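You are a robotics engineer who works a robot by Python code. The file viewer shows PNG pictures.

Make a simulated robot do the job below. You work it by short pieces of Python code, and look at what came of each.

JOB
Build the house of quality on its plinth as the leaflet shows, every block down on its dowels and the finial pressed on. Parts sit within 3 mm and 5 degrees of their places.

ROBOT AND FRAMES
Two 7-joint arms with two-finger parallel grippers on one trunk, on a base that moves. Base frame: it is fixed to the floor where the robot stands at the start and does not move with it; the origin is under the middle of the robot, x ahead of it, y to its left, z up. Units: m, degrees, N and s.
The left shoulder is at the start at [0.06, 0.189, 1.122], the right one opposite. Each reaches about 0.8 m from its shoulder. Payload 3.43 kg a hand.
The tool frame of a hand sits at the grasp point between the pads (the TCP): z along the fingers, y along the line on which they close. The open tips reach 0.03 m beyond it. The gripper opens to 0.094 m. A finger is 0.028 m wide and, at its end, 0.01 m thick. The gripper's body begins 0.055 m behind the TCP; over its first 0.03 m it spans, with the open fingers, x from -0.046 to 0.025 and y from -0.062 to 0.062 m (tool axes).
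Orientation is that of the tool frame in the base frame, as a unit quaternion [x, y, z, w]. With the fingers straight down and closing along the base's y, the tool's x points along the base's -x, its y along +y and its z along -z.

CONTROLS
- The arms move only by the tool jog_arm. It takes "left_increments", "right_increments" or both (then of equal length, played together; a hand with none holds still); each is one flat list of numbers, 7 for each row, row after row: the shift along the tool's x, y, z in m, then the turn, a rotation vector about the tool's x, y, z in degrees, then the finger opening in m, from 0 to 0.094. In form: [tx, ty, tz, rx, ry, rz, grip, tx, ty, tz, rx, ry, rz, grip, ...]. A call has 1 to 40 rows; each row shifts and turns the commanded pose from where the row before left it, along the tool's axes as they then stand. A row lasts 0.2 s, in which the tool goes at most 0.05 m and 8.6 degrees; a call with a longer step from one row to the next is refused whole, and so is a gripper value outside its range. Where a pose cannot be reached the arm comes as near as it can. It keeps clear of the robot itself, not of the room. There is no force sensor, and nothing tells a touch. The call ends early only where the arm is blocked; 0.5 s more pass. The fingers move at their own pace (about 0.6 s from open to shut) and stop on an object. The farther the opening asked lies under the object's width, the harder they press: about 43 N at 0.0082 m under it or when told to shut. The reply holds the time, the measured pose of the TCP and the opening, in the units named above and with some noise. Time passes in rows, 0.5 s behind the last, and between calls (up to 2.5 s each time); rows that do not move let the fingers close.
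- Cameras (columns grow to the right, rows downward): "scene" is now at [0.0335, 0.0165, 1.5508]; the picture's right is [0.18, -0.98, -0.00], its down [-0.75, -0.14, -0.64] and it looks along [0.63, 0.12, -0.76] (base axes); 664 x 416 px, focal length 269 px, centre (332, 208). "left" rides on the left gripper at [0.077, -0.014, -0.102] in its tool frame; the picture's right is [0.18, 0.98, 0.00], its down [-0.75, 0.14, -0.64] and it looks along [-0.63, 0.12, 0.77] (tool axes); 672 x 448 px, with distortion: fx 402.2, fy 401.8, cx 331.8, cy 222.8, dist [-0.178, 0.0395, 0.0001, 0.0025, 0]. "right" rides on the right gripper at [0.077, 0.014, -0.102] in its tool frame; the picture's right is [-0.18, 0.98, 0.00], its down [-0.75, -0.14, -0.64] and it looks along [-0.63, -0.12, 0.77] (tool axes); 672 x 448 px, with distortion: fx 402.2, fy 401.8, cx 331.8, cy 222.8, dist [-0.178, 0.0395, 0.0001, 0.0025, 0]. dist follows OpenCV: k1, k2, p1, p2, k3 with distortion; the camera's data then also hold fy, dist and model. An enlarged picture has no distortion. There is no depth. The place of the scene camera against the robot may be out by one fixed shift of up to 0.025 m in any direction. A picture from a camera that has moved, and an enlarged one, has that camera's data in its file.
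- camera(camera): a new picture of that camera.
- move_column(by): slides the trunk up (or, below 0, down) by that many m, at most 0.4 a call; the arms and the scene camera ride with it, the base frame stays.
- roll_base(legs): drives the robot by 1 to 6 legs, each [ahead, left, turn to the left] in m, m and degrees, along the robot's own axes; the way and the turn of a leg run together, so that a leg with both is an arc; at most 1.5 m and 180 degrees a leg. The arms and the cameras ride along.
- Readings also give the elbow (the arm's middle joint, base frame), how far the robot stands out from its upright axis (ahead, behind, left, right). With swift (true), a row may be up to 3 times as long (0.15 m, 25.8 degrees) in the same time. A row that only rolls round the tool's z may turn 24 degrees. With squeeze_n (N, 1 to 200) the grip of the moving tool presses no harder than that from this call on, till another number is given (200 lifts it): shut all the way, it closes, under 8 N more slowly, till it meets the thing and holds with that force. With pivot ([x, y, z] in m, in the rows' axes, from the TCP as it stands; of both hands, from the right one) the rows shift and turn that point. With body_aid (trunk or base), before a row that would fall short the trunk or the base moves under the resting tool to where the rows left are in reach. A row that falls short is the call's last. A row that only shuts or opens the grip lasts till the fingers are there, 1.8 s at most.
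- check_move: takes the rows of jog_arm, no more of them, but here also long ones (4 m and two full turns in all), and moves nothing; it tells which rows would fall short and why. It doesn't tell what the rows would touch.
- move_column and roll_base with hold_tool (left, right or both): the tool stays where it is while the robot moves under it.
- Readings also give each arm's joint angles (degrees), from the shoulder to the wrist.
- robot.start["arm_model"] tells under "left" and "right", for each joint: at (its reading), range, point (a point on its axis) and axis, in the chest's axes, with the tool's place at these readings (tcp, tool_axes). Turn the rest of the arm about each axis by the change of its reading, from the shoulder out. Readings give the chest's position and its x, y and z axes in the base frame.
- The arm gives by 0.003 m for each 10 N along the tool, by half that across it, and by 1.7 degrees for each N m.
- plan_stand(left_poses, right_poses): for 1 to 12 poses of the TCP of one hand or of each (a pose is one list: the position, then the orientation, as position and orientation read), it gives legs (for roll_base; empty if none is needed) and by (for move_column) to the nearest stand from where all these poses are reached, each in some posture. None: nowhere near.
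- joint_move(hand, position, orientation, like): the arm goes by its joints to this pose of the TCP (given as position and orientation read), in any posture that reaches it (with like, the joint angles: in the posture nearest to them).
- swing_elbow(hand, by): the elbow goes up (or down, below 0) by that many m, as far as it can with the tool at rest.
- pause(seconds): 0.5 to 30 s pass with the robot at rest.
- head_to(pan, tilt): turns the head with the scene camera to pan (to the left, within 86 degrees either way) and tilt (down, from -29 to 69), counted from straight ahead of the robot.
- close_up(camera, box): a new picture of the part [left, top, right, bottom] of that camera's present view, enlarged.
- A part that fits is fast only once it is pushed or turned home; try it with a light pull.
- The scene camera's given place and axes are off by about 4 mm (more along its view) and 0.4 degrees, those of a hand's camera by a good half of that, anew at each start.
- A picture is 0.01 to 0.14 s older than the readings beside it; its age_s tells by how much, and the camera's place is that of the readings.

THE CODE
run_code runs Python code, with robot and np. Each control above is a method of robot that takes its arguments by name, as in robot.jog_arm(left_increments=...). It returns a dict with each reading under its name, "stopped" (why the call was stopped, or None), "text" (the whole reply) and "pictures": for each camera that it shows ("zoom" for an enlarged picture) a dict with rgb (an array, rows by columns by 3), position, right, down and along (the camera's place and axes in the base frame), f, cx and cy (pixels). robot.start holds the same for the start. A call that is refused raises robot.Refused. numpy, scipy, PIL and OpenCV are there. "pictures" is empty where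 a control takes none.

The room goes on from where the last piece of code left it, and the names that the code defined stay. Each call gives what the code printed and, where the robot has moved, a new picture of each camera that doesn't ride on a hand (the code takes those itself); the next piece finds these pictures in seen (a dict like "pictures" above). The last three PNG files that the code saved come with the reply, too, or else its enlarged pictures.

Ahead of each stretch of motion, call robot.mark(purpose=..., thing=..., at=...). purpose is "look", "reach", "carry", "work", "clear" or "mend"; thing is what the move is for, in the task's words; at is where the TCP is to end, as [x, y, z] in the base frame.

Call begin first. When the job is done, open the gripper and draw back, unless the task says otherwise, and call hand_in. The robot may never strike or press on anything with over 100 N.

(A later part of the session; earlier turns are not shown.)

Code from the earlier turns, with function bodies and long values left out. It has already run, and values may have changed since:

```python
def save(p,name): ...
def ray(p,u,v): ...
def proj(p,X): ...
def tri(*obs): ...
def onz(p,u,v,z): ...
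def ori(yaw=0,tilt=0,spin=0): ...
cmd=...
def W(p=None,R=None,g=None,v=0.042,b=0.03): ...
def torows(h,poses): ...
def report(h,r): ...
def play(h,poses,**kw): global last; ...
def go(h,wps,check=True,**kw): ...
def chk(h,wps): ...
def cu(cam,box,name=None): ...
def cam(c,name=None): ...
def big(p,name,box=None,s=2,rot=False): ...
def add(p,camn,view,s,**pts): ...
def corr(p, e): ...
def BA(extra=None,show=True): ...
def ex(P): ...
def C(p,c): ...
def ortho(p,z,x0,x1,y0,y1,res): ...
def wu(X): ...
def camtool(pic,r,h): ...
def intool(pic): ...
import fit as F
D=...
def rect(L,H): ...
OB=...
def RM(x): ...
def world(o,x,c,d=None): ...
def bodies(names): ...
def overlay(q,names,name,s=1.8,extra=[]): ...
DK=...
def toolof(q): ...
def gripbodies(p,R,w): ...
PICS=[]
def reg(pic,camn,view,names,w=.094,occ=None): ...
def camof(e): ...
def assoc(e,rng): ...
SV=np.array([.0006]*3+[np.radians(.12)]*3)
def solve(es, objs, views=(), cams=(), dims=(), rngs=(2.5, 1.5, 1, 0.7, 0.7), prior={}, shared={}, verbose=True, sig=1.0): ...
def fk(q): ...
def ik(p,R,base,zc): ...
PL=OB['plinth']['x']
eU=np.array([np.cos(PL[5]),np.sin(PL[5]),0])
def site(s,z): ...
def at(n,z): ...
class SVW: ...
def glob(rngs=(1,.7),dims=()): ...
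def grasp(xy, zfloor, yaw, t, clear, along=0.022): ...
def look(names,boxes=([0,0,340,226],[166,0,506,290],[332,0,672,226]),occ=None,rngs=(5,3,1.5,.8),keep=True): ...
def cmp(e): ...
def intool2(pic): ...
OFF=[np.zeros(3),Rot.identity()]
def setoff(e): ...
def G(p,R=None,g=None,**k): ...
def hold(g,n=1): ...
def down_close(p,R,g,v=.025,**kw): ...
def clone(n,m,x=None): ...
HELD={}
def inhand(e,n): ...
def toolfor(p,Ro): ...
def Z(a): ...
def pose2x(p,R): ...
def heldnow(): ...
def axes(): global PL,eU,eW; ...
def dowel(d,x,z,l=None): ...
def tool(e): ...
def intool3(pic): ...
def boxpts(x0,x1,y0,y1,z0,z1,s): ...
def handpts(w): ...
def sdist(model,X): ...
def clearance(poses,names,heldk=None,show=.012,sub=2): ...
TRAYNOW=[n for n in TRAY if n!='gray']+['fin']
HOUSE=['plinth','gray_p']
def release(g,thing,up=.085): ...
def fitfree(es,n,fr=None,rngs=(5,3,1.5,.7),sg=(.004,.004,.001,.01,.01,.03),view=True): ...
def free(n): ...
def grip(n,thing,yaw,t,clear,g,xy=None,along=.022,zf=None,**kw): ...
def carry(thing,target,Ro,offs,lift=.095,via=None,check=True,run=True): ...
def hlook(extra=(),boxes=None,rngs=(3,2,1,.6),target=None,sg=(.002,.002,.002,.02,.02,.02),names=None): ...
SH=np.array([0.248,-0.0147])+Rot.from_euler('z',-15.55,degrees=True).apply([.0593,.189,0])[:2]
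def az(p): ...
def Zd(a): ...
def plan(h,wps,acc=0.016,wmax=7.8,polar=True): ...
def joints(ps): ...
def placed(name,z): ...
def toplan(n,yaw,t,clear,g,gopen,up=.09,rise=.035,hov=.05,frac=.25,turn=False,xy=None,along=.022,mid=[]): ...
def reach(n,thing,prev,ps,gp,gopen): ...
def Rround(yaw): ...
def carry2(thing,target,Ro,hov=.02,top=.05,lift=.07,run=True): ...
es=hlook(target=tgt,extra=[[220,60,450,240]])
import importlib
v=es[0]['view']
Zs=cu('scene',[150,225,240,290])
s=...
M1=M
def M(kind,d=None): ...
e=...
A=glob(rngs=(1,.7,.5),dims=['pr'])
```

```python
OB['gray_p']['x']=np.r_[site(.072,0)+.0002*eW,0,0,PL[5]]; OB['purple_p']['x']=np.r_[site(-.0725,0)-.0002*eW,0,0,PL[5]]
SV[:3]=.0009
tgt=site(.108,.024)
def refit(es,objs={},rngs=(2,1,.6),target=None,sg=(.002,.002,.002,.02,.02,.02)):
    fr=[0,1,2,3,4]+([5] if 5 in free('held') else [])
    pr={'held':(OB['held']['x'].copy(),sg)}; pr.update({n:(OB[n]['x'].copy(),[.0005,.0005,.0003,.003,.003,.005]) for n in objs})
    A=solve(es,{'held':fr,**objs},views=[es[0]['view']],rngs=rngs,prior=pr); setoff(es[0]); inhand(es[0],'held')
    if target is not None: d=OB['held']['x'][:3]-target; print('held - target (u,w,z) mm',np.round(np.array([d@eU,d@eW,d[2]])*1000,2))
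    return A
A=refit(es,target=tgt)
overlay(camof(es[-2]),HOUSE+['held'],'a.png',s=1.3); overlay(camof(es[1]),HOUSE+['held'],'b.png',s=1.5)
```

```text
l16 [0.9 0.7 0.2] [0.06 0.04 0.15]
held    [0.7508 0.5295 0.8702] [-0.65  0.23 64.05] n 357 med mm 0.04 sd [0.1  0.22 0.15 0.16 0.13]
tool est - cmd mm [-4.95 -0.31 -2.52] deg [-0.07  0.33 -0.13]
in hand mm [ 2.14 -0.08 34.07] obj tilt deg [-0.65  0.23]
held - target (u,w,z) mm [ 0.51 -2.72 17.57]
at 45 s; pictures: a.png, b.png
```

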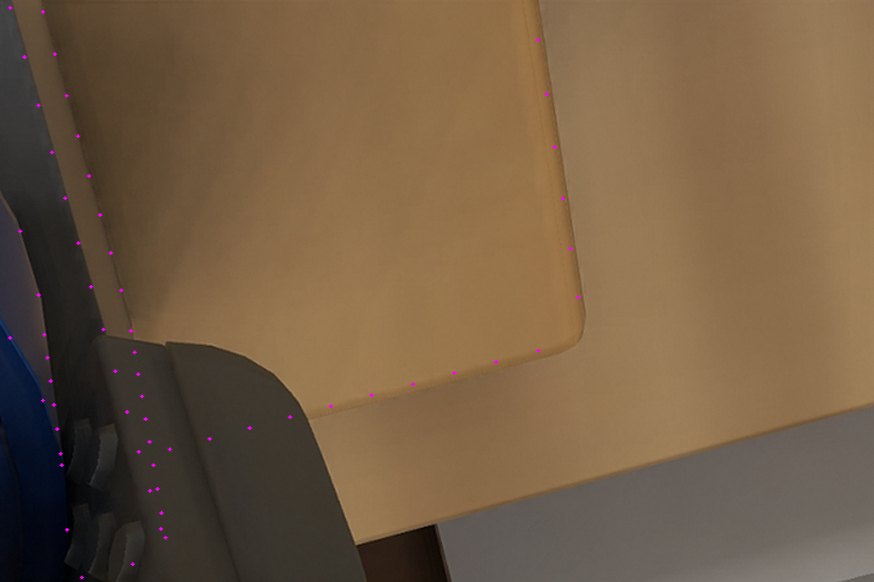

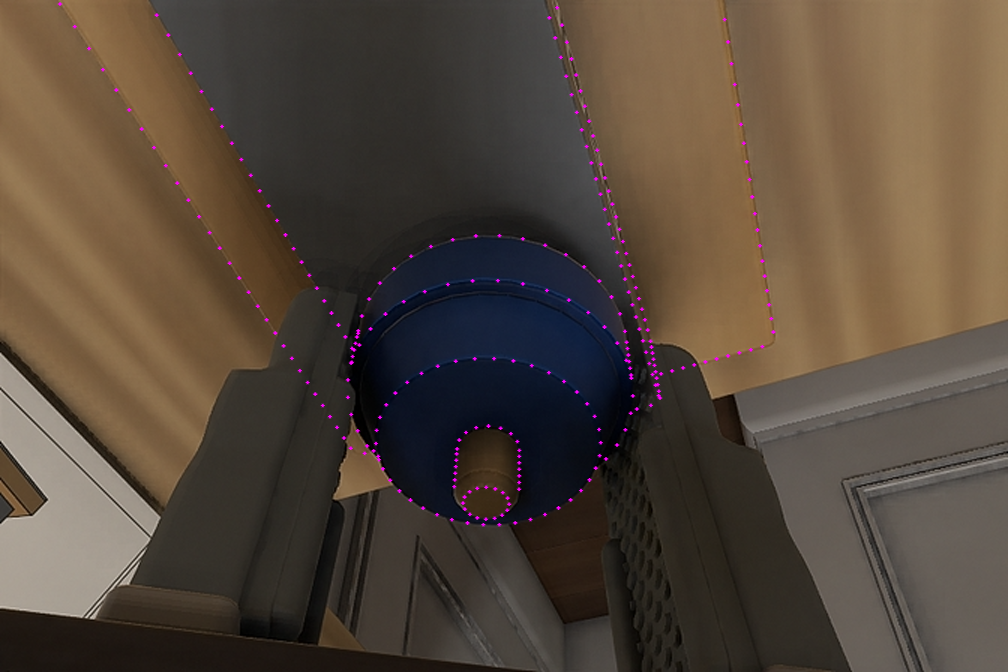

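```python
def level():
    x=OB['held']['x']; return Z(x[5])
def seat(target,Ro=None,entry=.0145,over=.0005,v=.005):
    tp,tR=toolfor(target,level() if Ro is None else Ro)
    ps=plan('left',[G(tp+[0,0,entry],tR,v=.006,b=0)])
    c=dict(cmd['left']); cmd['left'].update(p=ps[-1][0],R=ps[-1][1])
    try: ps+=plan('left',[G(tp+[0,0,-over],v=v)])
    finally: cmd['left'].update(c)
    play('left',ps)
seat(tgt)
es=hlook(target=tgt,extra=[[220,60,450,240],[390,90,500,170]])
overlay(camof(es[1]),HOUSE+['held'],'a.png',s=1.5)
```

```text
t=46.5 left pos [0.7521 0.5261 0.8884] err mm [-4.1 -0.7 -0.3] rot err [-0.18  0.51 -0.02] grip 0.0465 J [58.9, 59.2, 2.9, 69.7, -0.2, 40.2, 0.3] stopped None
l17 [ 1.2 -0.7  1.1] [0.02 0.06 0.07]
held    [0.7538 0.5285 0.8526] [-0.03  0.17 64.14] n 334 med mm 0.04 sd [0.08 0.17 0.14 0.16 0.13]
tool est - cmd mm [-4.39 -0.16 -1.89] deg [-0.26  0.56 -0.04]
in hand mm [ 1.95 -0.03 34.25] obj tilt deg [-0.03  0.17]
slip mm [-0.2   0.05  0.18]
held - target (u,w,z) mm [ 0.37  0.46 -0.03]
at 47 s; pictures: scene, a.png
```

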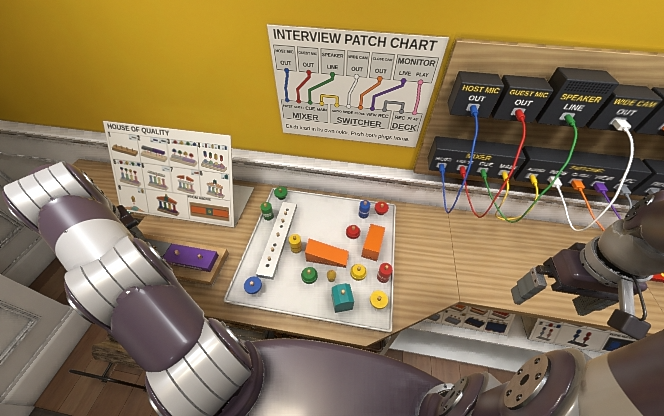

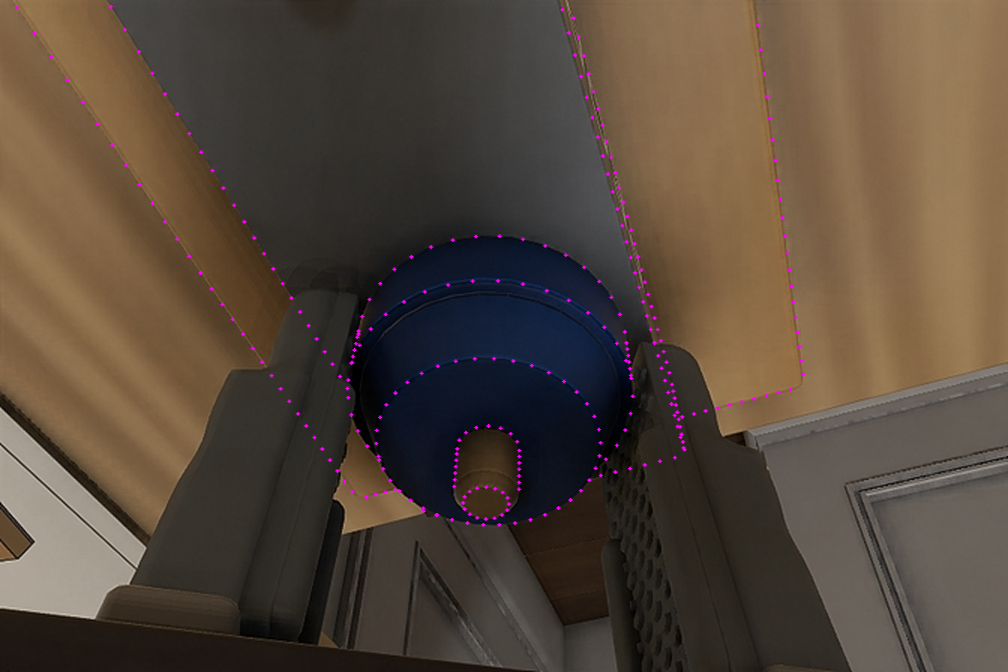

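```python
placed('bbase_p',PL[2]+.024)
ps,gp,ok=toplan('gbase',az(OB['gbase']['x'][:2]),8,.002,.062,.062,up=.075,along=.025)
if ok: es=reach('gbase','green base','blue base',ps,gp,.062)
Zs=cu('scene',[100,205,240,295]); overlay(C(Zs,'scene2'),HOUSE,'b.png',s=1.3)
```

```text
17 rows; near: {'finger-gray_p': (10.3, 0), 'finger-bbase_p': (7.0, 0), 'finger-gbase': (7.0, 16), 'finger-fin': (2.4, 16)}
every row is in reach
t=47.1 left pos [0.7544 0.5263 0.8879] err mm [-1.8 -0.5 -0.8] rot err [-0.22 -0.01 -0.  ] grip 0.0627 J [59.0, 59.1, 3.0, 69.9, 0.4, 39.8, -0.3] stopped None
t=51.4 left pos [0.633  0.0131 0.8896] err mm [-0.5  0.2 -0. ] rot err [0.09 0.46 0.  ] grip 0.0627 J [-11.2, 19.9, 27.9, 121.2, -6.5, 3.0, 6.4] stopped None
l18 [ 0.5 -0.1 -0.2] [ 0.01 -0.04  0.13]
gbase   [0.6324 0.011  0.8041] [0. 0. 0.] n 280 med mm 0.11 sd [0.04 0.05]
gbase moved mm [ 0.17 -0.09  0.  ] deg [0. 0. 0.]
tool est - cmd mm [-2.23 -0.86 -1.74] deg [0.15 0.49 0.03]
at 51 s; pictures: scene, a.png, b.png
```

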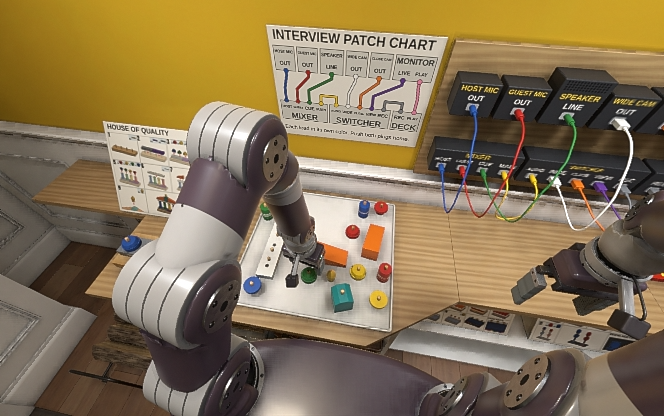

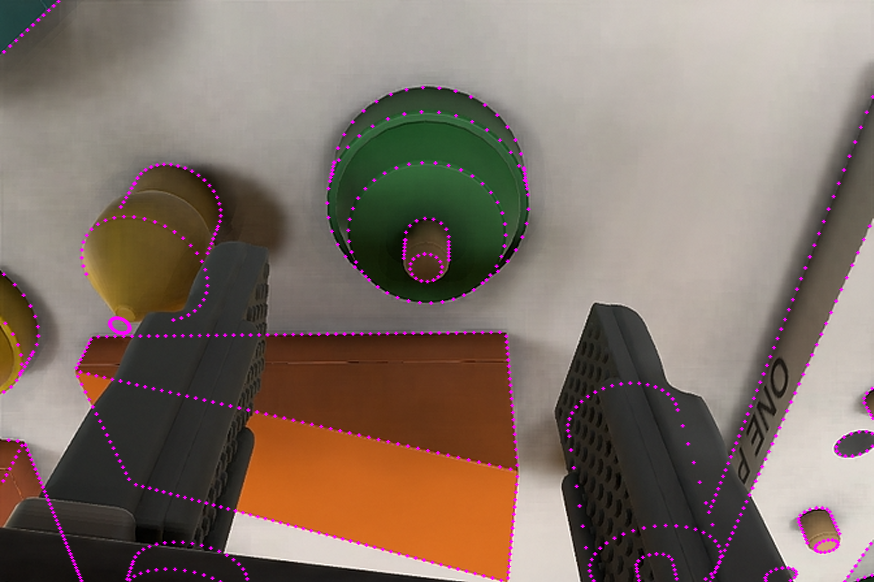

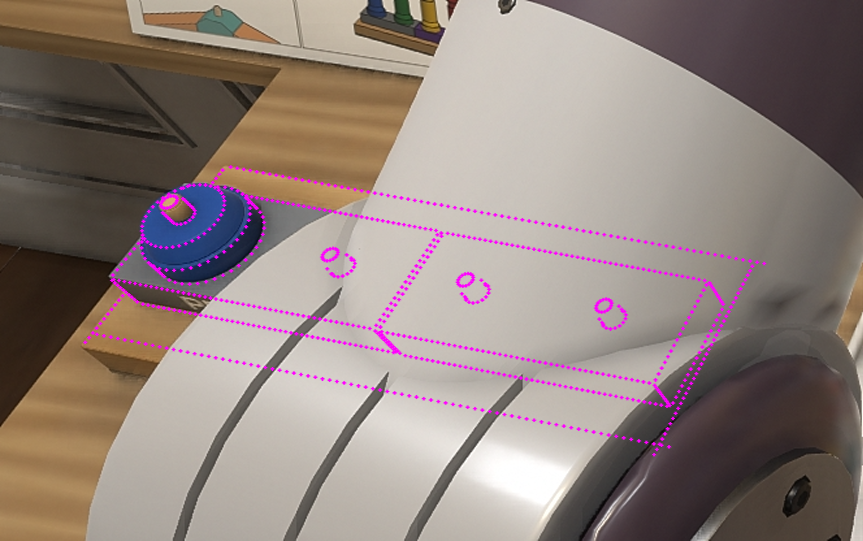

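```python
def handpts(w):
    f=np.vstack([boxpts(-.014,.014,w/2,w/2+.0105,.004,.029,.003),boxpts(-.014,.014,w/2-.001,w/2+.015,-.055,.004,.004)])
    return dict(finger=np.vstack([f,f*[1,-1,1]]),body=boxpts(-.046,.025,-.062,.062,-.12,-.055,.006),camera=boxpts(.06,.10,-.034,.006,-.13,-.085,.006))
FN=[reg(cu('left',[150,65,270,185],'c.png'),'left',es[0]['view'],['fin'],w=.062,occ=TRAYNOW)]; FN[0]['skip']=True
cmd['left']['g']=.058
es=grip('gbase','green base',az(OB['gbase']['x'][:2]),8,.002,.038,along=.025)
```

```text
t=53.4 left pos [0.6304 0.0132 0.8389] err mm [-1.1 -0.3 -0.6] rot err [-0.11  0.29  0.15] grip 0.0465 J [-10.8, 17.7, 48.0, 106.9, -7.9, -1.0, 7.5] stopped None
l19 [-1.3  1.3  0.2] [ 0.01 -0.15  0.18]
held    [0.6336 0.0107 0.8041] [-0.22 -0.15  0.  ] n 189 med mm 0.21 sd [0.19 0.12 0.22 0.21 0.21]
held moved mm [ 1.22 -0.34 -0.  ] deg [-0.22 -0.15  0.  ]
tool est - cmd mm [-2.07  0.03 -1.48] deg [-0.12  0.24  0.13]
in hand mm [-0.01 -0.55 34.29] obj tilt deg [-0.22 -0.15]
at 53 s; pictures: scene, c.png, a.png
```

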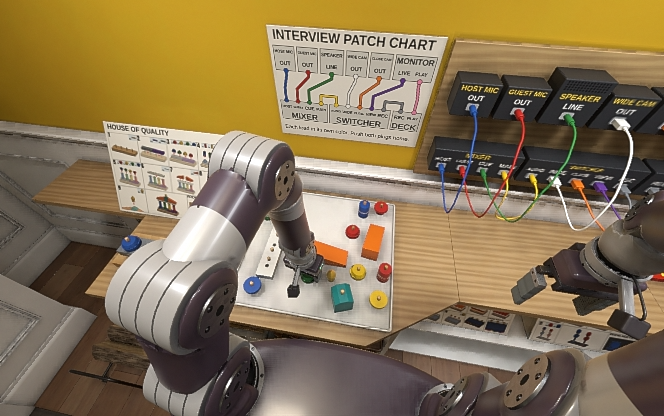

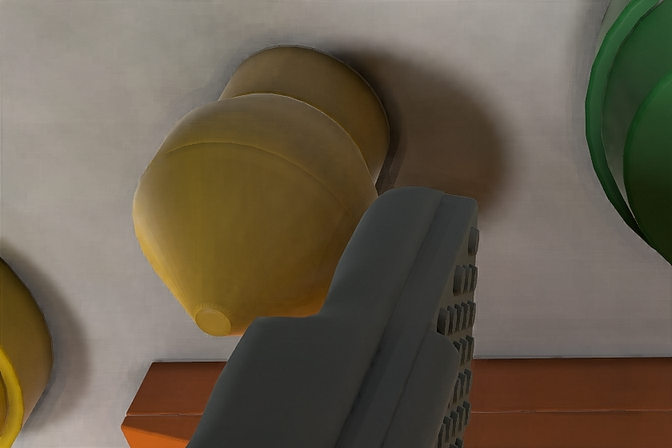

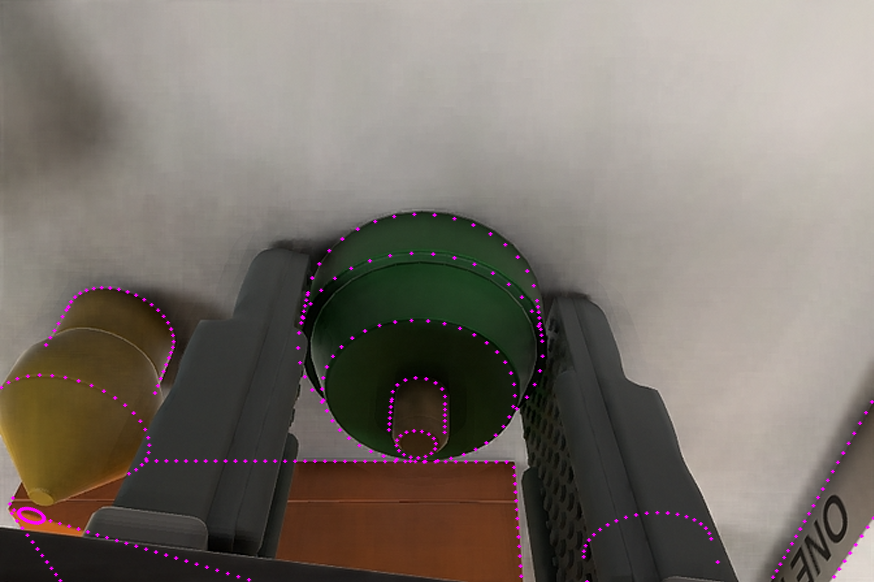

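```python
OFFS=[(site(.108,.06),np.array([-4.4,-.2,-2.0])/1000)]
def useoff(p):
    i=np.argmin([np.linalg.norm(a-p) for a,b in OFFS]); return OFFS[i][1]
def recentre(es):
    p,R=tool(es[0]); h=R.inv().apply(OB['held']['x'][:3]-p); h[1]=0; OB['held']['x'][:3]=p+R.apply(h)
recentre(es); A=refit(es,rngs=(2,1.5,1,1,.7,.5))
def carry2(thing,target,Ro,hov=.02,top=.05,lift=.07,run=True,off=None,via=[]):
    tp,tR=toolfor(target,Ro); p0=cmd['left']['p']+OFF[0]; d=OFF[0]-(useoff(tp) if off is None else off)
    wp=[G(p0+[0,0,lift],v=.035,b=.035)]+via+[G(tp+d+[0,0,top],tR,b=.03),G(tp+d+[0,0,hov],v=.02)]
    ps=plan('left',wp); b=clearance(ps[1:],TRAYNOW+HOUSE,OB['held']['k'])
    t=robot.check_move(left_increments=torows('left',ps))['text']; print(t)
    if not run: joints(ps); return
    assert t.startswith('every row') and min(d for d,k in b.values())>.001
    robot.mark(purpose='carry',thing=thing,at=tp.tolist()); play('left',ps)
RN=(3,2,1.5,1,1,.7,.5)
tgt=site(.036,.024); Ro=Rround(az(tgt[:2]))
carry2('green base',tgt,Ro,lift=.085,off=np.array([-3.5,-.8,-1.8])/1000)
es=hlook(target=tgt,extra=[[220,60,450,240]],rngs=RN)
overlay(camof(es[1]),HOUSE+['held'],'a.png',s=1.5)
```

```text
l19 [-1.3  1.2  0.3] [-0.02 -0.16  0.17]
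held    [0.6328 0.0117 0.8046] [-0.15  0.14  0.  ] n 220 med mm 0.04 sd [0.14 0.09 0.14 0.14 0.18]
tool est - cmd mm [-2.07  0.04 -1.51] deg [-0.14  0.23  0.13]
in hand mm [ 1.02 -0.03 33.58] obj tilt deg [-0.15  0.14]
15 rows; near: {}
every row is in reach
t=57.9 left pos [0.7317 0.4569 0.9068] err mm [-2.1 -0.5 -1. ] rot err [-0.04  0.26  0.08] grip 0.0465 J [54.6, 49.5, -1.0, 94.2, -0.5, 28.8, 0.5] stopped None
l20 [-0.8  0.5 -0.3] [-0.01  0.13  0.04]
held    [0.7329 0.4588 0.8732] [-0.06  0.36 66.09] n 313 med mm 0.04 sd [0.09 0.11 0.14 0.17 0.14]
tool est - cmd mm [-3.64 -1.05 -1.34] deg [0.02 0.44 0.29]
in hand mm [ 1.24 -0.05 33.42] obj tilt deg [-0.06  0.36]
slip mm [ 0.22 -0.03 -0.16]
held - target (u,w,z) mm [-0.43 -0.33 20.58]
at 58 s; pictures: scene, a.png
```

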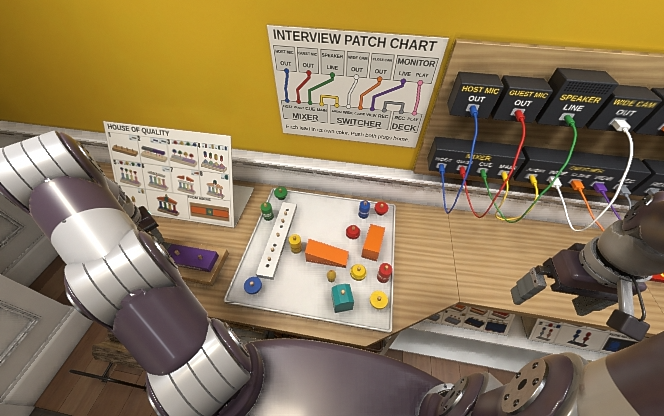

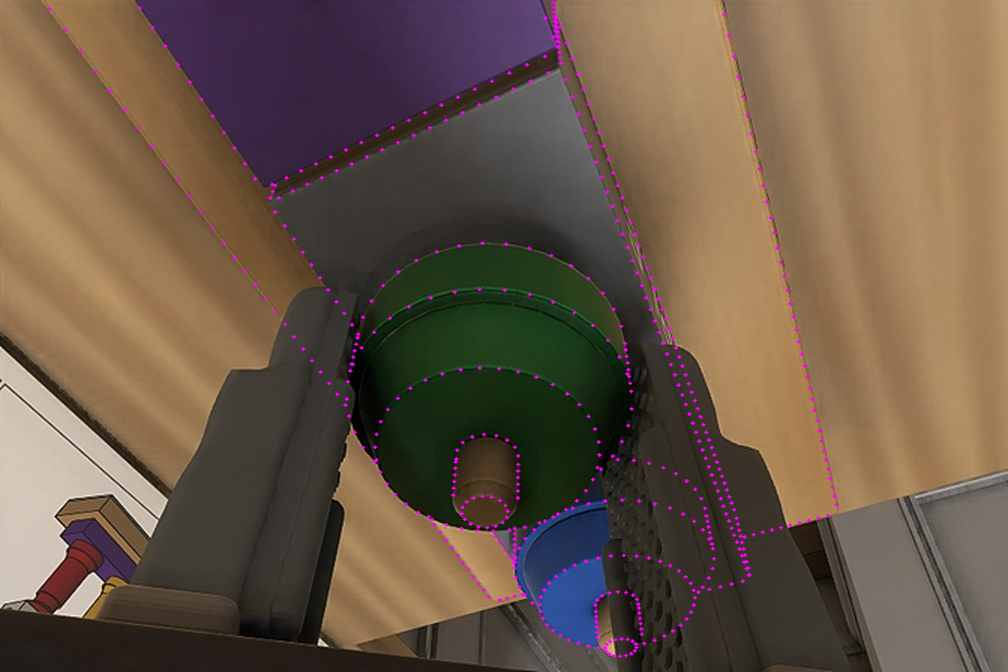

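```python
def med(A,n):
    r=[]
    for a in A:
        if a['n']==n:
            q=camof(a['e']); P=world(OB[n],OB[n]['x'],q['position'])[0][a['i']]; r+=list(np.abs(((proj(q,P)-a['uv'])*a['nr']).sum(1))/a['pxmm'])
    return (float(np.median(r)) if r else 9.),len(r)
def finish(tgt,name,extra=[[220,60,450,240]],aim=None,**k):
    seat(tgt if aim is None else aim,**k)
    es=hlook(target=tgt,extra=extra,rngs=RN); overlay(camof(es[1]),HOUSE+['held'],'b.png',s=1.3)
    x=OB['held']['x']; m=med(sum([assoc(e,.5) for e in es],[]),'held')
    assert abs(x[2]-tgt[2])<.0009 and np.linalg.norm(x[:2]-tgt[:2])<.0016 and np.degrees(np.hypot(x[3],x[4]))<1.5 and m[0]<.12,(x,m)
    OFFS.append((cmd['left']['p'].copy(),OFF[0].copy())); placed(name,tgt[2]); return es
es=finish(tgt,'gbase_p')
ps,gp,ok=toplan('ybase',az(OB['ybase']['x'][:2]),8,.002,.060,.060,up=.085,along=.025,hov=.055)
```

```text
t=59.5 left pos [0.7316 0.457  0.8867] err mm [-2.4 -0.7 -0. ] rot err [-0.19  0.22  0.05] grip 0.0465 J [54.7, 51.5, 0.1, 93.6, 0.1, 26.1, -0.1] stopped None
l21 [0.  1.  0.3] [ 0.07  0.1  -0.08]
held    [0.733  0.4586 0.8534] [-0.06 -0.13 65.94] n 312 med mm 0.03 sd [0.09 0.1  0.13 0.16 0.14]
tool est - cmd mm [-4.07 -1.62  0.01] deg [-0.13  0.33  0.27]
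in hand mm [ 1.09 -0.   33.55] obj tilt deg [-0.06 -0.13]
slip mm [-0.15  0.05  0.13]
held - target (u,w,z) mm [-0.58 -0.12  0.74]
19 rows; near: {'finger-gray_p': (9.0, 0), 'finger-purple_p': (9.0, 0), 'finger-gbase_p': (6.0, 0), 'finger-wA': (-1.3, 18), 'finger-ybase': (6.0, 18)}
every row is in reach
at 59 s; pictures: scene, b.png
```

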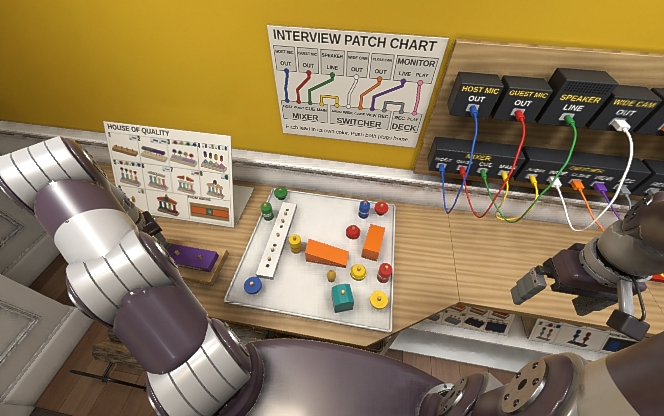

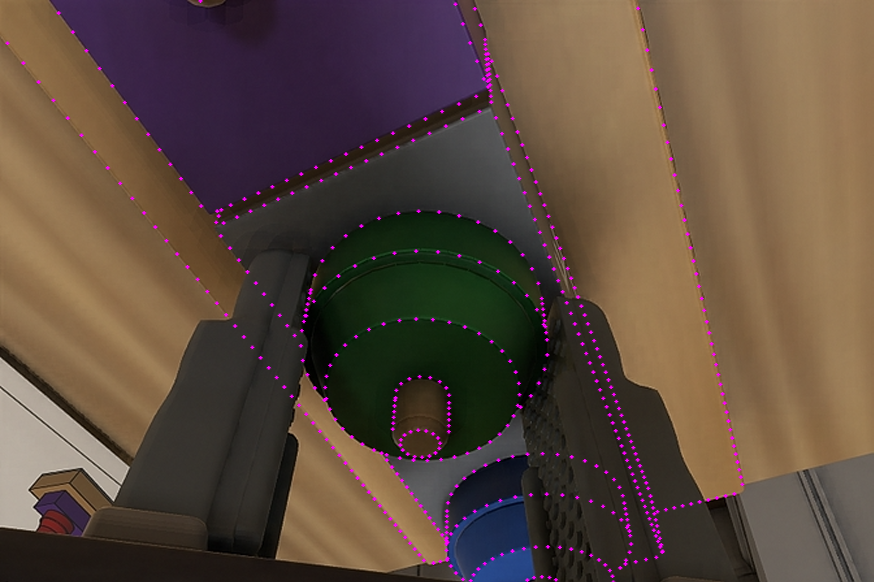

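```python
def scan(n,t,clear,g,yaws,along=.025,names=None,x=None):
    x=OB[n]['x'] if x is None else x; names=[m for m in (names or TRAYNOW) if m!=n]; B=bodies(names); X=np.vstack(list(handpts(g).values())); out=[]
    for y in yaws:
        p,R=grasp(x,x[2],y,t,clear,along); Xw=R.apply(X)+p; d=[(sdist(m,(Xw-op)@oR).min(),k) for k,(m,op,oR) in zip(names,B) if np.linalg.norm(op-p)<.25]; d=min(d) if d else (.1,'')
        out.append(f'{y}:{d[0]*1000:.0f}{d[1]}')
    print(n,'az',round(float(az(x[:2]))),'r',round(float(np.linalg.norm(x[:2]-SH)),3),' '.join(out))
scan('ybase',8,.002,.058,range(-120,50,10))
scan('rbase',8,.002,.058,range(-120,50,10))
for n in('bcol','gcol','ycol','rcol'): scan(n,18,.018,.05,range(-110,50,10))
for n in('bcap','gcap','ycap','rcap'): scan(n,20,.008,.06,range(-110,50,10))
```

```text
ybase az -46 r 0.396 -120:11wB -110:12wB -100:11wB -90:12wB -80:7wA -70:3wA -60:-0wA -50:-1wA -40:-0wA -30:0wA -20:-1wA -10:-0wA 0:6wA 10:7rcol 20:9rcol 30:14rcol 40:12wB
rbase az -35 r 0.509 -120:27bcol -110:26bcol -100:25wB -90:19wB -80:14wB -70:10wB -60:6wB -50:4wB -40:3wB -30:4wB -20:3wB -10:1wB 0:1wB 10:2wB 20:6wB 30:10wB 40:15wB
bcol az -34 r 0.598 -110:18rcap -100:19wB -90:17wB -80:18wB -70:18wB -60:17wB -50:13rcap -40:7rcap -30:2rcap -20:0rcap -10:1rcap 0:2rcap 10:3rcap 20:1rcap 30:-0rcap 40:1rcap
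gcol az -1 r 0.512 -110:20beam -100:21beam -90:16beam -80:12beam -70:9beam -60:8beam -50:6beam -40:5beam -30:4beam -20:2beam -10:0beam 0:-1beam 10:-1beam 20:1beam 30:3beam 40:6beam
ycol az -15 r 0.389 -110:23beam -100:23wA -90:17wA -80:12wA -70:8wA -60:5wA -50:3wA -40:2wA -30:0wA -20:0wA -10:-1wA 0:-3wA 10:-4wA 20:-4wA 30:-0wA 40:2wA
rcol az -54 r 0.439 -110:7wB -100:10wB -90:13wB -80:13wB -70:13wB -60:15wB -50:16ybase -40:14ybase -30:14ybase -20:15ybase -10:17ybase 0:18ybase 10:18ybase 20:19ybase 30:19ycap 40:17ycap
bcap az 4 r 0.252 -110:-5beam -100:-5beam -90:-3beam -80:-1beam -70:1beam -60:6beam -50:12beam -40:18beam -30:23beam -20:24beam -10:18beam 0:11beam 10:6beam 20:1beam 30:-1beam 40:-3beam
gcap az -5 r 0.602 -110:7beam -100:1beam -90:1beam -80:2beam -70:1beam -60:-0beam -50:2beam -40:5beam -30:10beam -20:14beam -10:19beam 0:23beam 10:27beam 20:22gcol 30:22gcol 40:22beam
ycap az -61 r 0.372 -110:17rcol -100:18rcol -90:19key -80:22rcol -70:26rcol -60:23key -50:17key -40:17key -30:17key -20:18key -10:23key 0:26key 10:27key 20:27key 30:24rcol 40:20rcol
rcap az -39 r 0.64 -110:9bcol -100:15bcol -90:18bcol -80:18bcol -70:15bcol -60:9bcol -50:4bcol -40:-1bcol -30:-6bcol -20:-7bcol -10:-3bcol 0:-1bcol 10:-1bcol 20:0bcol 30:2bcol 40:5bcol
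at 59 s; pictures: none, as the robot has not moved
```

```python
ps,gp,ok=toplan('ybase',-87,8,.002,.060,.060,up=.085,along=.025,hov=.06); joints(ps)
if ok: es=reach('ybase','yellow base','green base',ps,gp,.060)
Zs=cu('scene',[100,205,240,295]); overlay(C(Zs,'scene2'),HOUSE,'b.png',s=1.3)
```

```text
21 rows; near: {'finger-gray_p': (9.1, 0), 'finger-purple_p': (9.1, 0), 'finger-gbase_p': (6.0, 0), 'finger-wA': (10.2, 20), 'finger-ybase': (6.0, 20)}
every row is in reach
[[ 55  54  51  48  44  39  35  30  25  19  14   9   4  -2  -7 -12 -17 -22
  -26 -27]
 [ 94  96 102 109 115 119 123 126 128 129 129 129 128 126 124 122 118 114
  111 110]
 [  0   0   1   2   3   5   6   8  11  13  16  18  20  21  22  21  20  19
   17  17]
 [ 27  29  27  25  24  22  20  17  15  14  12  12  11  12  12  13  14  16
   18  19]
 [  0  -1  -4  -8 -12 -16 -21 -26 -31 -36 -41 -45 -50 -53 -56 -58 -59 -60
  -60 -60]]
t=60.1 left pos [0.7327 0.457  0.8874] err mm [-1.3 -0.7  0.7] rot err [-0.12  0.37  0.06] grip 0.0597 J [54.7, 51.6, 0.1, 93.5, 0.1, 26.2, -0.1] stopped None
t=65.2 left pos [ 0.6346 -0.1299  0.899 ] err mm [ 0.8 -1.   1.3] rot err [-0.17  0.45  0.19] grip 0.0597 J [-26.5, 33.4, 15.0, 107.0, 16.9, 19.7, -60.6] stopped None
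l22 [ 0.6 -0.3  2.1] [-0.16 -0.15 -0.14]
ybase   [ 0.6302 -0.134   0.8041] [0. 0. 0.] n 279 med mm 0.06 sd [0.03 0.04]
ybase moved mm [ 0.22 -0.03  0.  ] deg [0. 0. 0.]
tool est - cmd mm [ 1.67 -0.21  0.16] deg [-0.28  0.45  0.23]
at 65 s; pictures: scene, a.png, b.png
```

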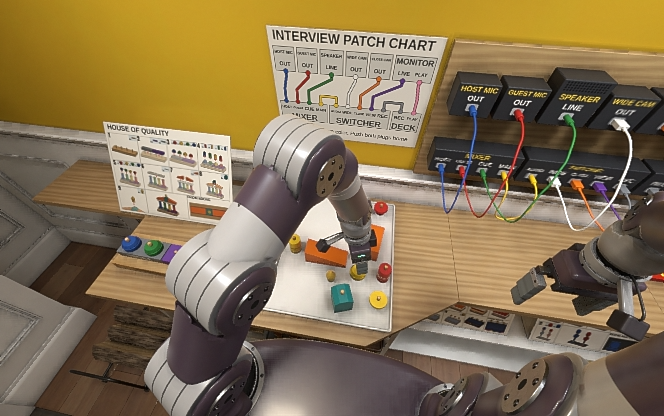

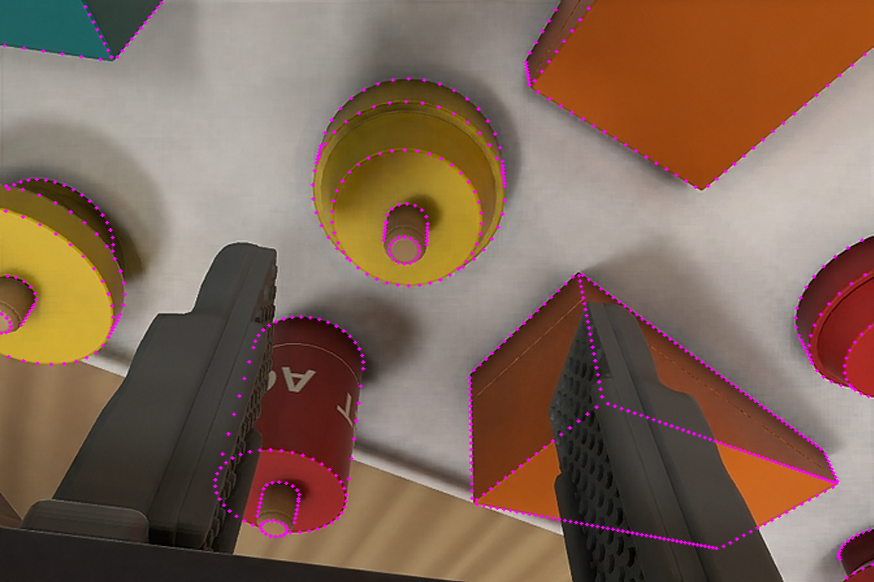

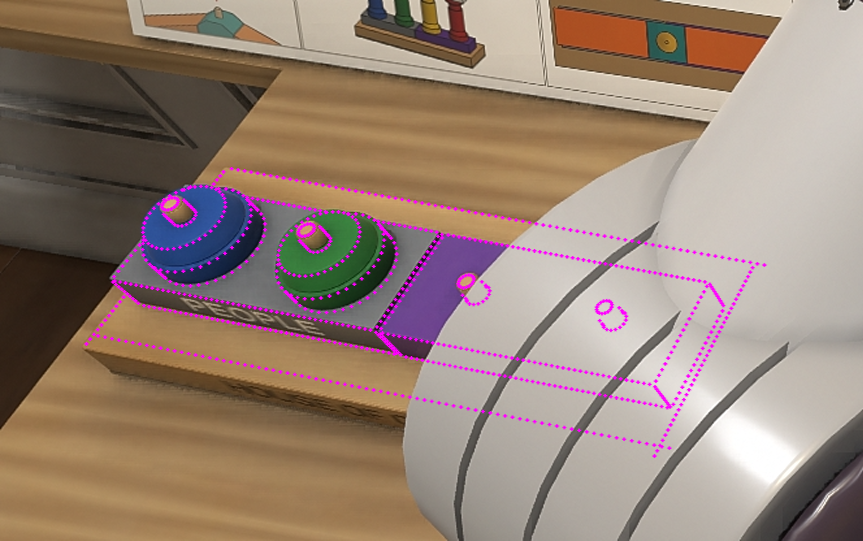

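```python
def grip(n,thing,yaw,t,clear,g,xy=None,along=.022,zf=None,extra=[[220,60,450,240]],**kw):
    x=OB[n]['x']; gp,gR=grasp(x if xy is None else xy,x[2] if zf is None else zf,yaw,t,clear,along)
    robot.mark(purpose='reach',thing=thing,at=gp.tolist()); down_close(gp,gR,g,**kw)
    TRAYNOW.remove(n); clone(n,'held'); HELD['name']=n
    es=look([m for m in TRAYNOW if m!='fin']+['held'],rngs=None,keep=False,boxes=[[0,0,340,226],[166,0,506,290],[332,0,672,226]]+extra)
    fr=[0,1,2,3,4]+([5] if 5 in free(n) else [])
    fitfree(es,'held',fr,rngs=(3,2,1.5),sg=(.002,.002,.0005,.005,.005,.02)); recentre(es); A=refit(es,rngs=(1.5,1,1,.7,.5))
    overlay(camof(es[1]),TRAYNOW+['held'],'b.png',s=1.3)
    m=med(A,'held'); d=np.linalg.norm(OB['held']['x'][:3]-x[:3]); print('fit',m,'shift',d)
    assert m[0]<.1 and m[1]>60 and d<.004
    return es
es=grip('ybase','yellow base',-87,8,.002,.038,along=.025)
tgt=site(-.036,.024); Ro=Rround(az(tgt[:2]))
carry2('yellow base',tgt,Ro,lift=.095)
es=hlook(target=tgt,extra=[[220,60,450,240]],rngs=RN)
overlay(camof(es[1]),HOUSE+['held'],'a.png',s=1.3)
```

```text
t=67.0 left pos [ 0.6275 -0.1306  0.8374] err mm [-0.8 -0.3 -0.2] rot err [0.1  0.33 0.08] grip 0.0462 J [-27.7, 43.3, 14.8, 106.0, 26.9, 11.5, -70.1] stopped None
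l23 [1.2 0.2 2.4] [-0.31 -0.21 -0.08]
held    [ 0.6289 -0.1344  0.804 ] [-0.13 -0.08  0.  ] n 301 med mm 0.28 sd [0.08 0.12 0.13 0.14 0.15]
held moved mm [-1.26 -0.36 -0.06] deg [-0.13 -0.08  0.  ]
l23 [1.2 0.2 2.4] [-0.3  -0.2  -0.08]
held    [ 0.6286 -0.134   0.8044] [-0.24  0.18  0.  ] n 306 med mm 0.04 sd [0.07 0.1  0.11 0.13 0.15]
tool est - cmd mm [ 0.13 -0.86 -1.31] deg [-0.1   0.34  0.09]
in hand mm [ 1.53 -0.05 31.97] obj tilt deg [-0.24  0.18]
fit (0.036977294393642765, 306) shift 0.001594056214297451
20 rows; near: {}
every row is in reach
t=72.3 left pos [0.7148 0.3899 0.9046] err mm [-0.4 -0.1  0.1] rot err [0.01 0.44 0.16] grip 0.0462 J [49.1, 39.6, 7.0, 104.3, -1.0, 21.4, 1.2] stopped None
l24 [ 0.1 -1.1 -0.1] [-0.    0.11  0.05]
held    [0.7139 0.39   0.8721] [  0.1    0.09 121.1 ] n 308 med mm 0.03 sd [0.09 0.13 0.14 0.15 0.14]
tool est - cmd mm [-3.43 -1.59 -0.57] deg [0.12 0.31 0.35]
in hand mm [ 1.68 -0.07 31.89] obj tilt deg [0.1  0.09]
slip mm [ 0.15 -0.02 -0.08]
held - target (u,w,z) mm [ 0.2   0.5  19.49]
at 72 s; pictures: scene, b.png, a.png
```

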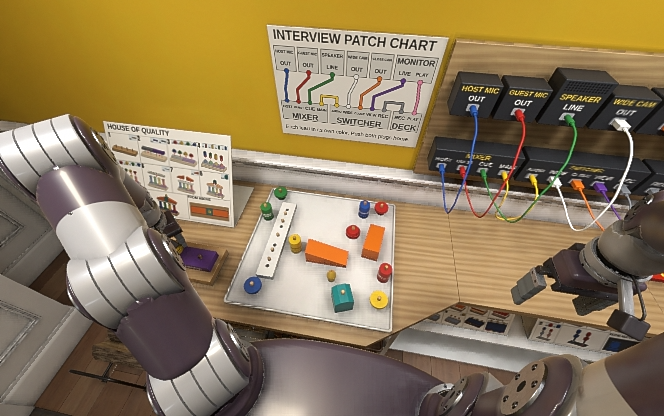

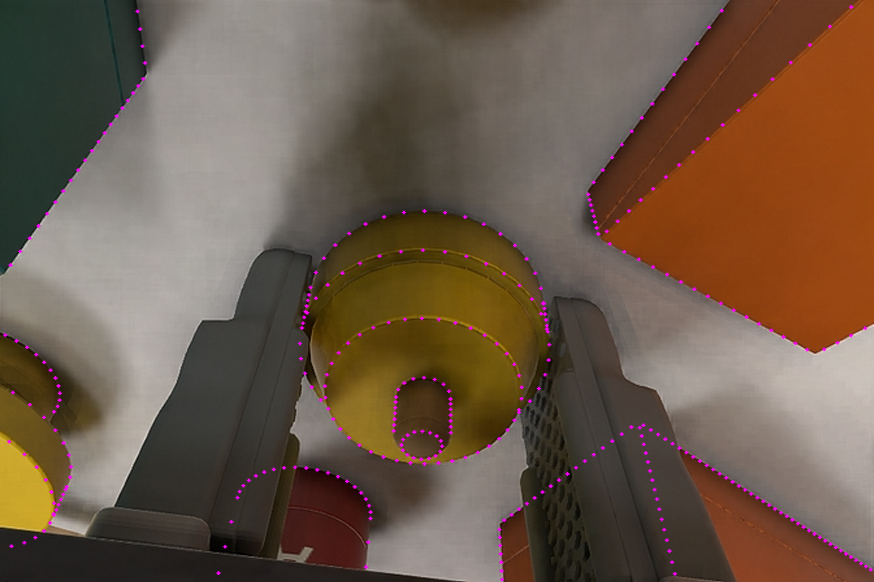

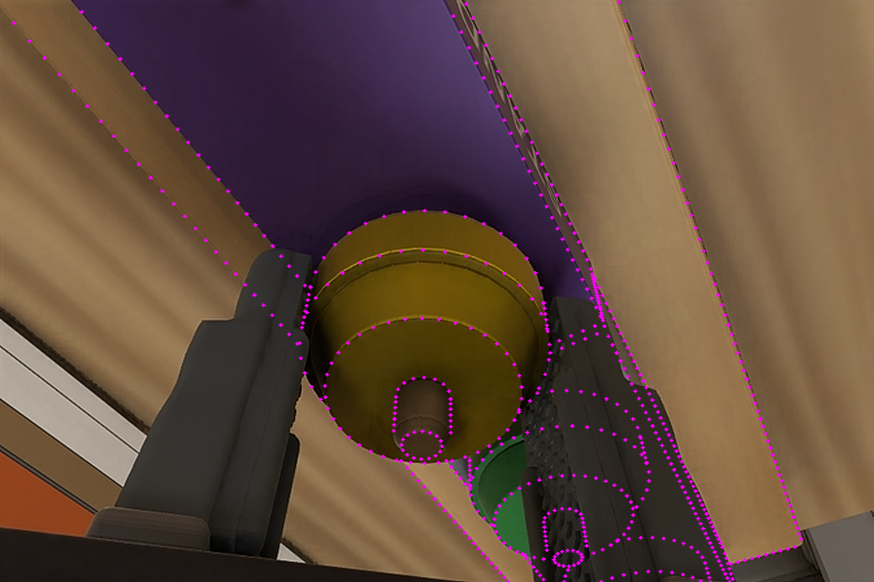

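```python
es=finish(tgt,'ybase_p')
ps,gp,ok=toplan('rbase',-68,8,.003,.060,.060,up=.085,along=.025,hov=.06)
if ok: es=reach('rbase','red base','yellow base',ps,gp,.060)
```

```text
t=73.4 left pos [0.7126 0.389  0.8853] err mm [-2.  -1.   0.8] rot err [-0.    0.49  0.3 ] grip 0.0462 J [49.1, 41.8, 8.2, 103.5, -1.1, 18.9, 1.2] stopped None
l25 [ 0.2 -0.9 -0.2] [-0.19  0.08 -0.03]
held    [0.7129 0.3896 0.8529] [  0.06  -0.14 120.95] n 308 med mm 0.03 sd [0.09 0.12 0.14 0.16 0.14]
tool est - cmd mm [-4.04 -2.03  0.31] deg [0.05 0.33 0.29]
in hand mm [ 1.47 -0.05 32.08] obj tilt deg [ 0.06 -0.14]
slip mm [-0.21  0.02  0.19]
held - target (u,w,z) mm [-0.44 -0.34  0.22]
18 rows; near: {'finger-gray_p': (9.8, 0), 'finger-purple_p': (7.1, 0), 'finger-ybase_p': (6.0, 0), 'finger-rbase': (6.0, 17), 'finger-wB': (8.4, 17)}
every row is in reach
t=74.0 left pos [0.7125 0.3894 0.8852] err mm [-2.1 -0.6  0.7] rot err [-0.07  0.36  0.14] grip 0.0601 J [49.3, 41.8, 8.2, 103.5, -0.6, 18.9, 0.8] stopped None
t=78.5 left pos [ 0.7766 -0.1323  0.8992] err mm [-0.1  0.6  0.8] rot err [0.03 0.33 0.53] grip 0.0601 J [-16.5, 51.4, 4.9, 81.4, 8.0, 36.0, -42.2] stopped None
l26 [-0.3  0.2  1.4] [ 0.01 -0.03  0.03]
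rbase   [ 0.7741 -0.1383  0.8041] [0. 0. 0.] n 278 med mm 0.07 sd [0.06 0.05]
rbase moved mm [ 0.16 -0.12  0.  ] deg [0. 0. 0.]
tool est - cmd mm [ 0.68 -0.33 -0.46] deg [-0.01  0.39  0.4 ]
at 79 s; pictures: scene, b.png, a.png
```

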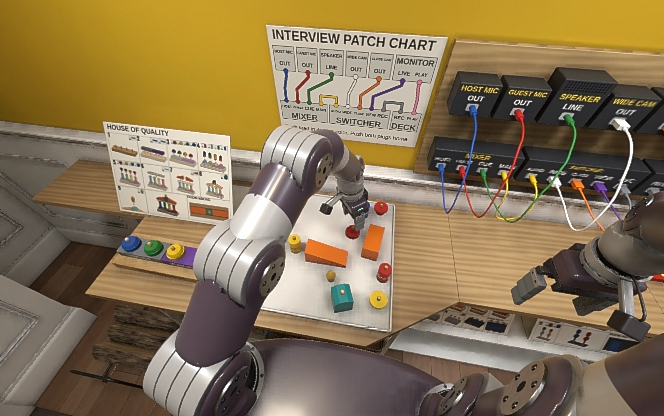

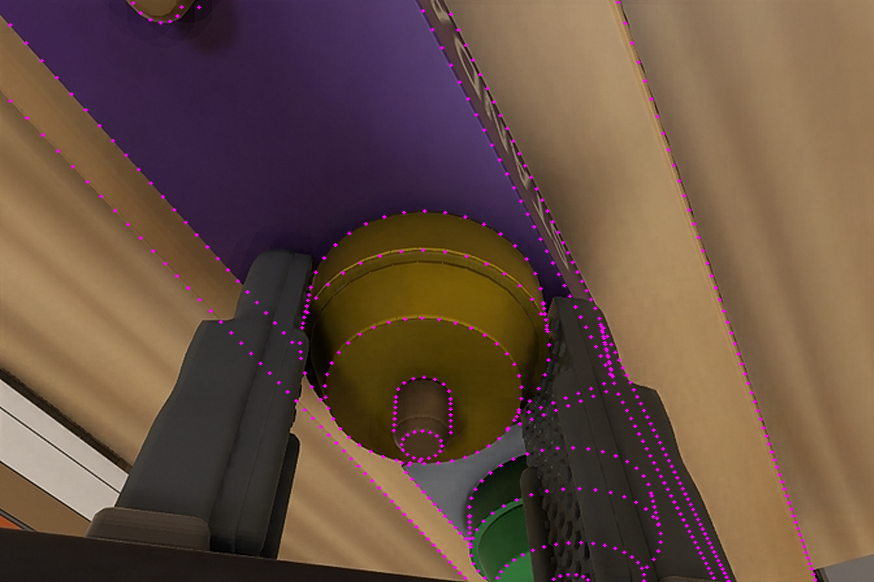

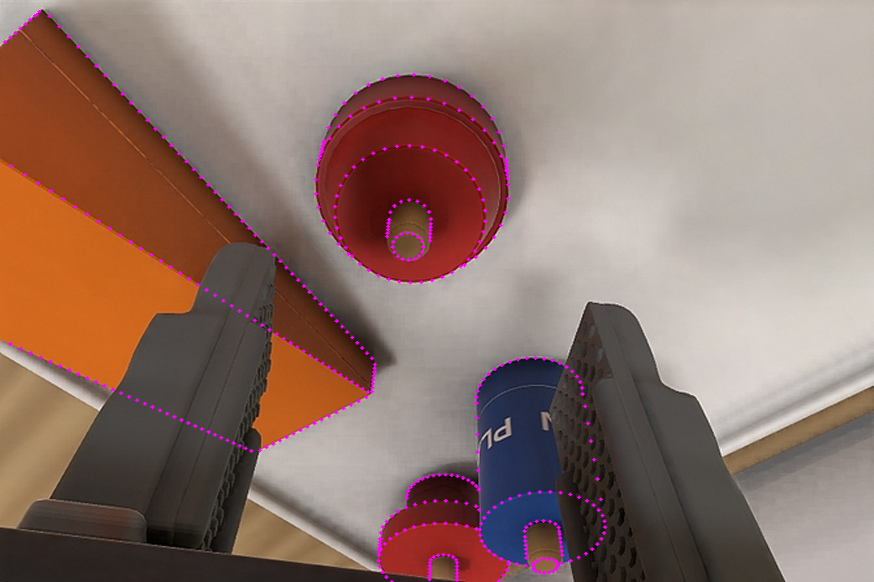

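```python
es=grip('rbase','red base',-68,8,.003,.038,along=.025)
tgt=site(-.108,.024); Ro=Rround(az(tgt[:2])+8)
carry2('red base',tgt,Ro,lift=.095)
es=hlook(target=tgt,extra=[[220,60,450,240]],rngs=RN)
overlay(camof(es[1]),HOUSE+['held'],'a.png',s=1.3)
```

```text
t=80.3 left pos [ 0.772  -0.1356  0.8401] err mm [-0.1 -0.9  0.9] rot err [-0.07  0.25 -0.02] grip 0.0466 J [-17.0, 57.3, 7.8, 79.2, 9.2, 29.3, -43.5] stopped None
l27 [-0.3 -0.1  2.4] [-0.18  0.11 -0.06]
held    [ 0.7731 -0.1382  0.804 ] [0.07 0.06 0.  ] n 319 med mm 0.06 sd [0.09 0.13 0.15 0.13 0.13]
held moved mm [-1.03  0.08 -0.09] deg [0.07 0.06 0.  ]
l27 [-0.3  0.1  2.1] [-0.14  0.13 -0.02]
held    [ 0.7732 -0.1381  0.8041] [0.1 0.1 0. ] n 318 med mm 0.05 sd [0.11 0.17 0.18 0.15 0.15]
tool est - cmd mm [-0.57  0.21 -0.79] deg [0.08 0.04 0.25]
in hand mm [ 0.88 -0.04 34.48] obj tilt deg [0.1 0.1]
fit (0.04520672664955263, 318) shift 0.0009480575354969222
18 rows; near: {}
every row is in reach
t=85.2 left pos [0.6929 0.3193 0.9051] err mm [-1.3 -1.  -1.5] rot err [-0.17  0.2   0.34] grip 0.0466 J [41.4, 27.8, 18.7, 110.9, -5.7, 14.8, 14.1] stopped None
l28 [ 1.3 -0.6 -0.1] [-0.12 -0.01  0.08]
held    [0.6941 0.3212 0.8714] [ -0.32   0.34 102.77] n 323 med mm 0.04 sd [0.09 0.09 0.16 0.16 0.13]
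tool est - cmd mm [-2.98 -1.28 -1.03] deg [-0.04  0.19  0.12]
in hand mm [ 1.15 -0.11 34.34] obj tilt deg [-0.32  0.34]
slip mm [ 0.27 -0.07 -0.14]
held - target (u,w,z) mm [ 0.66  0.63 18.75]
at 85 s; pictures: scene, b.png, a.png
```

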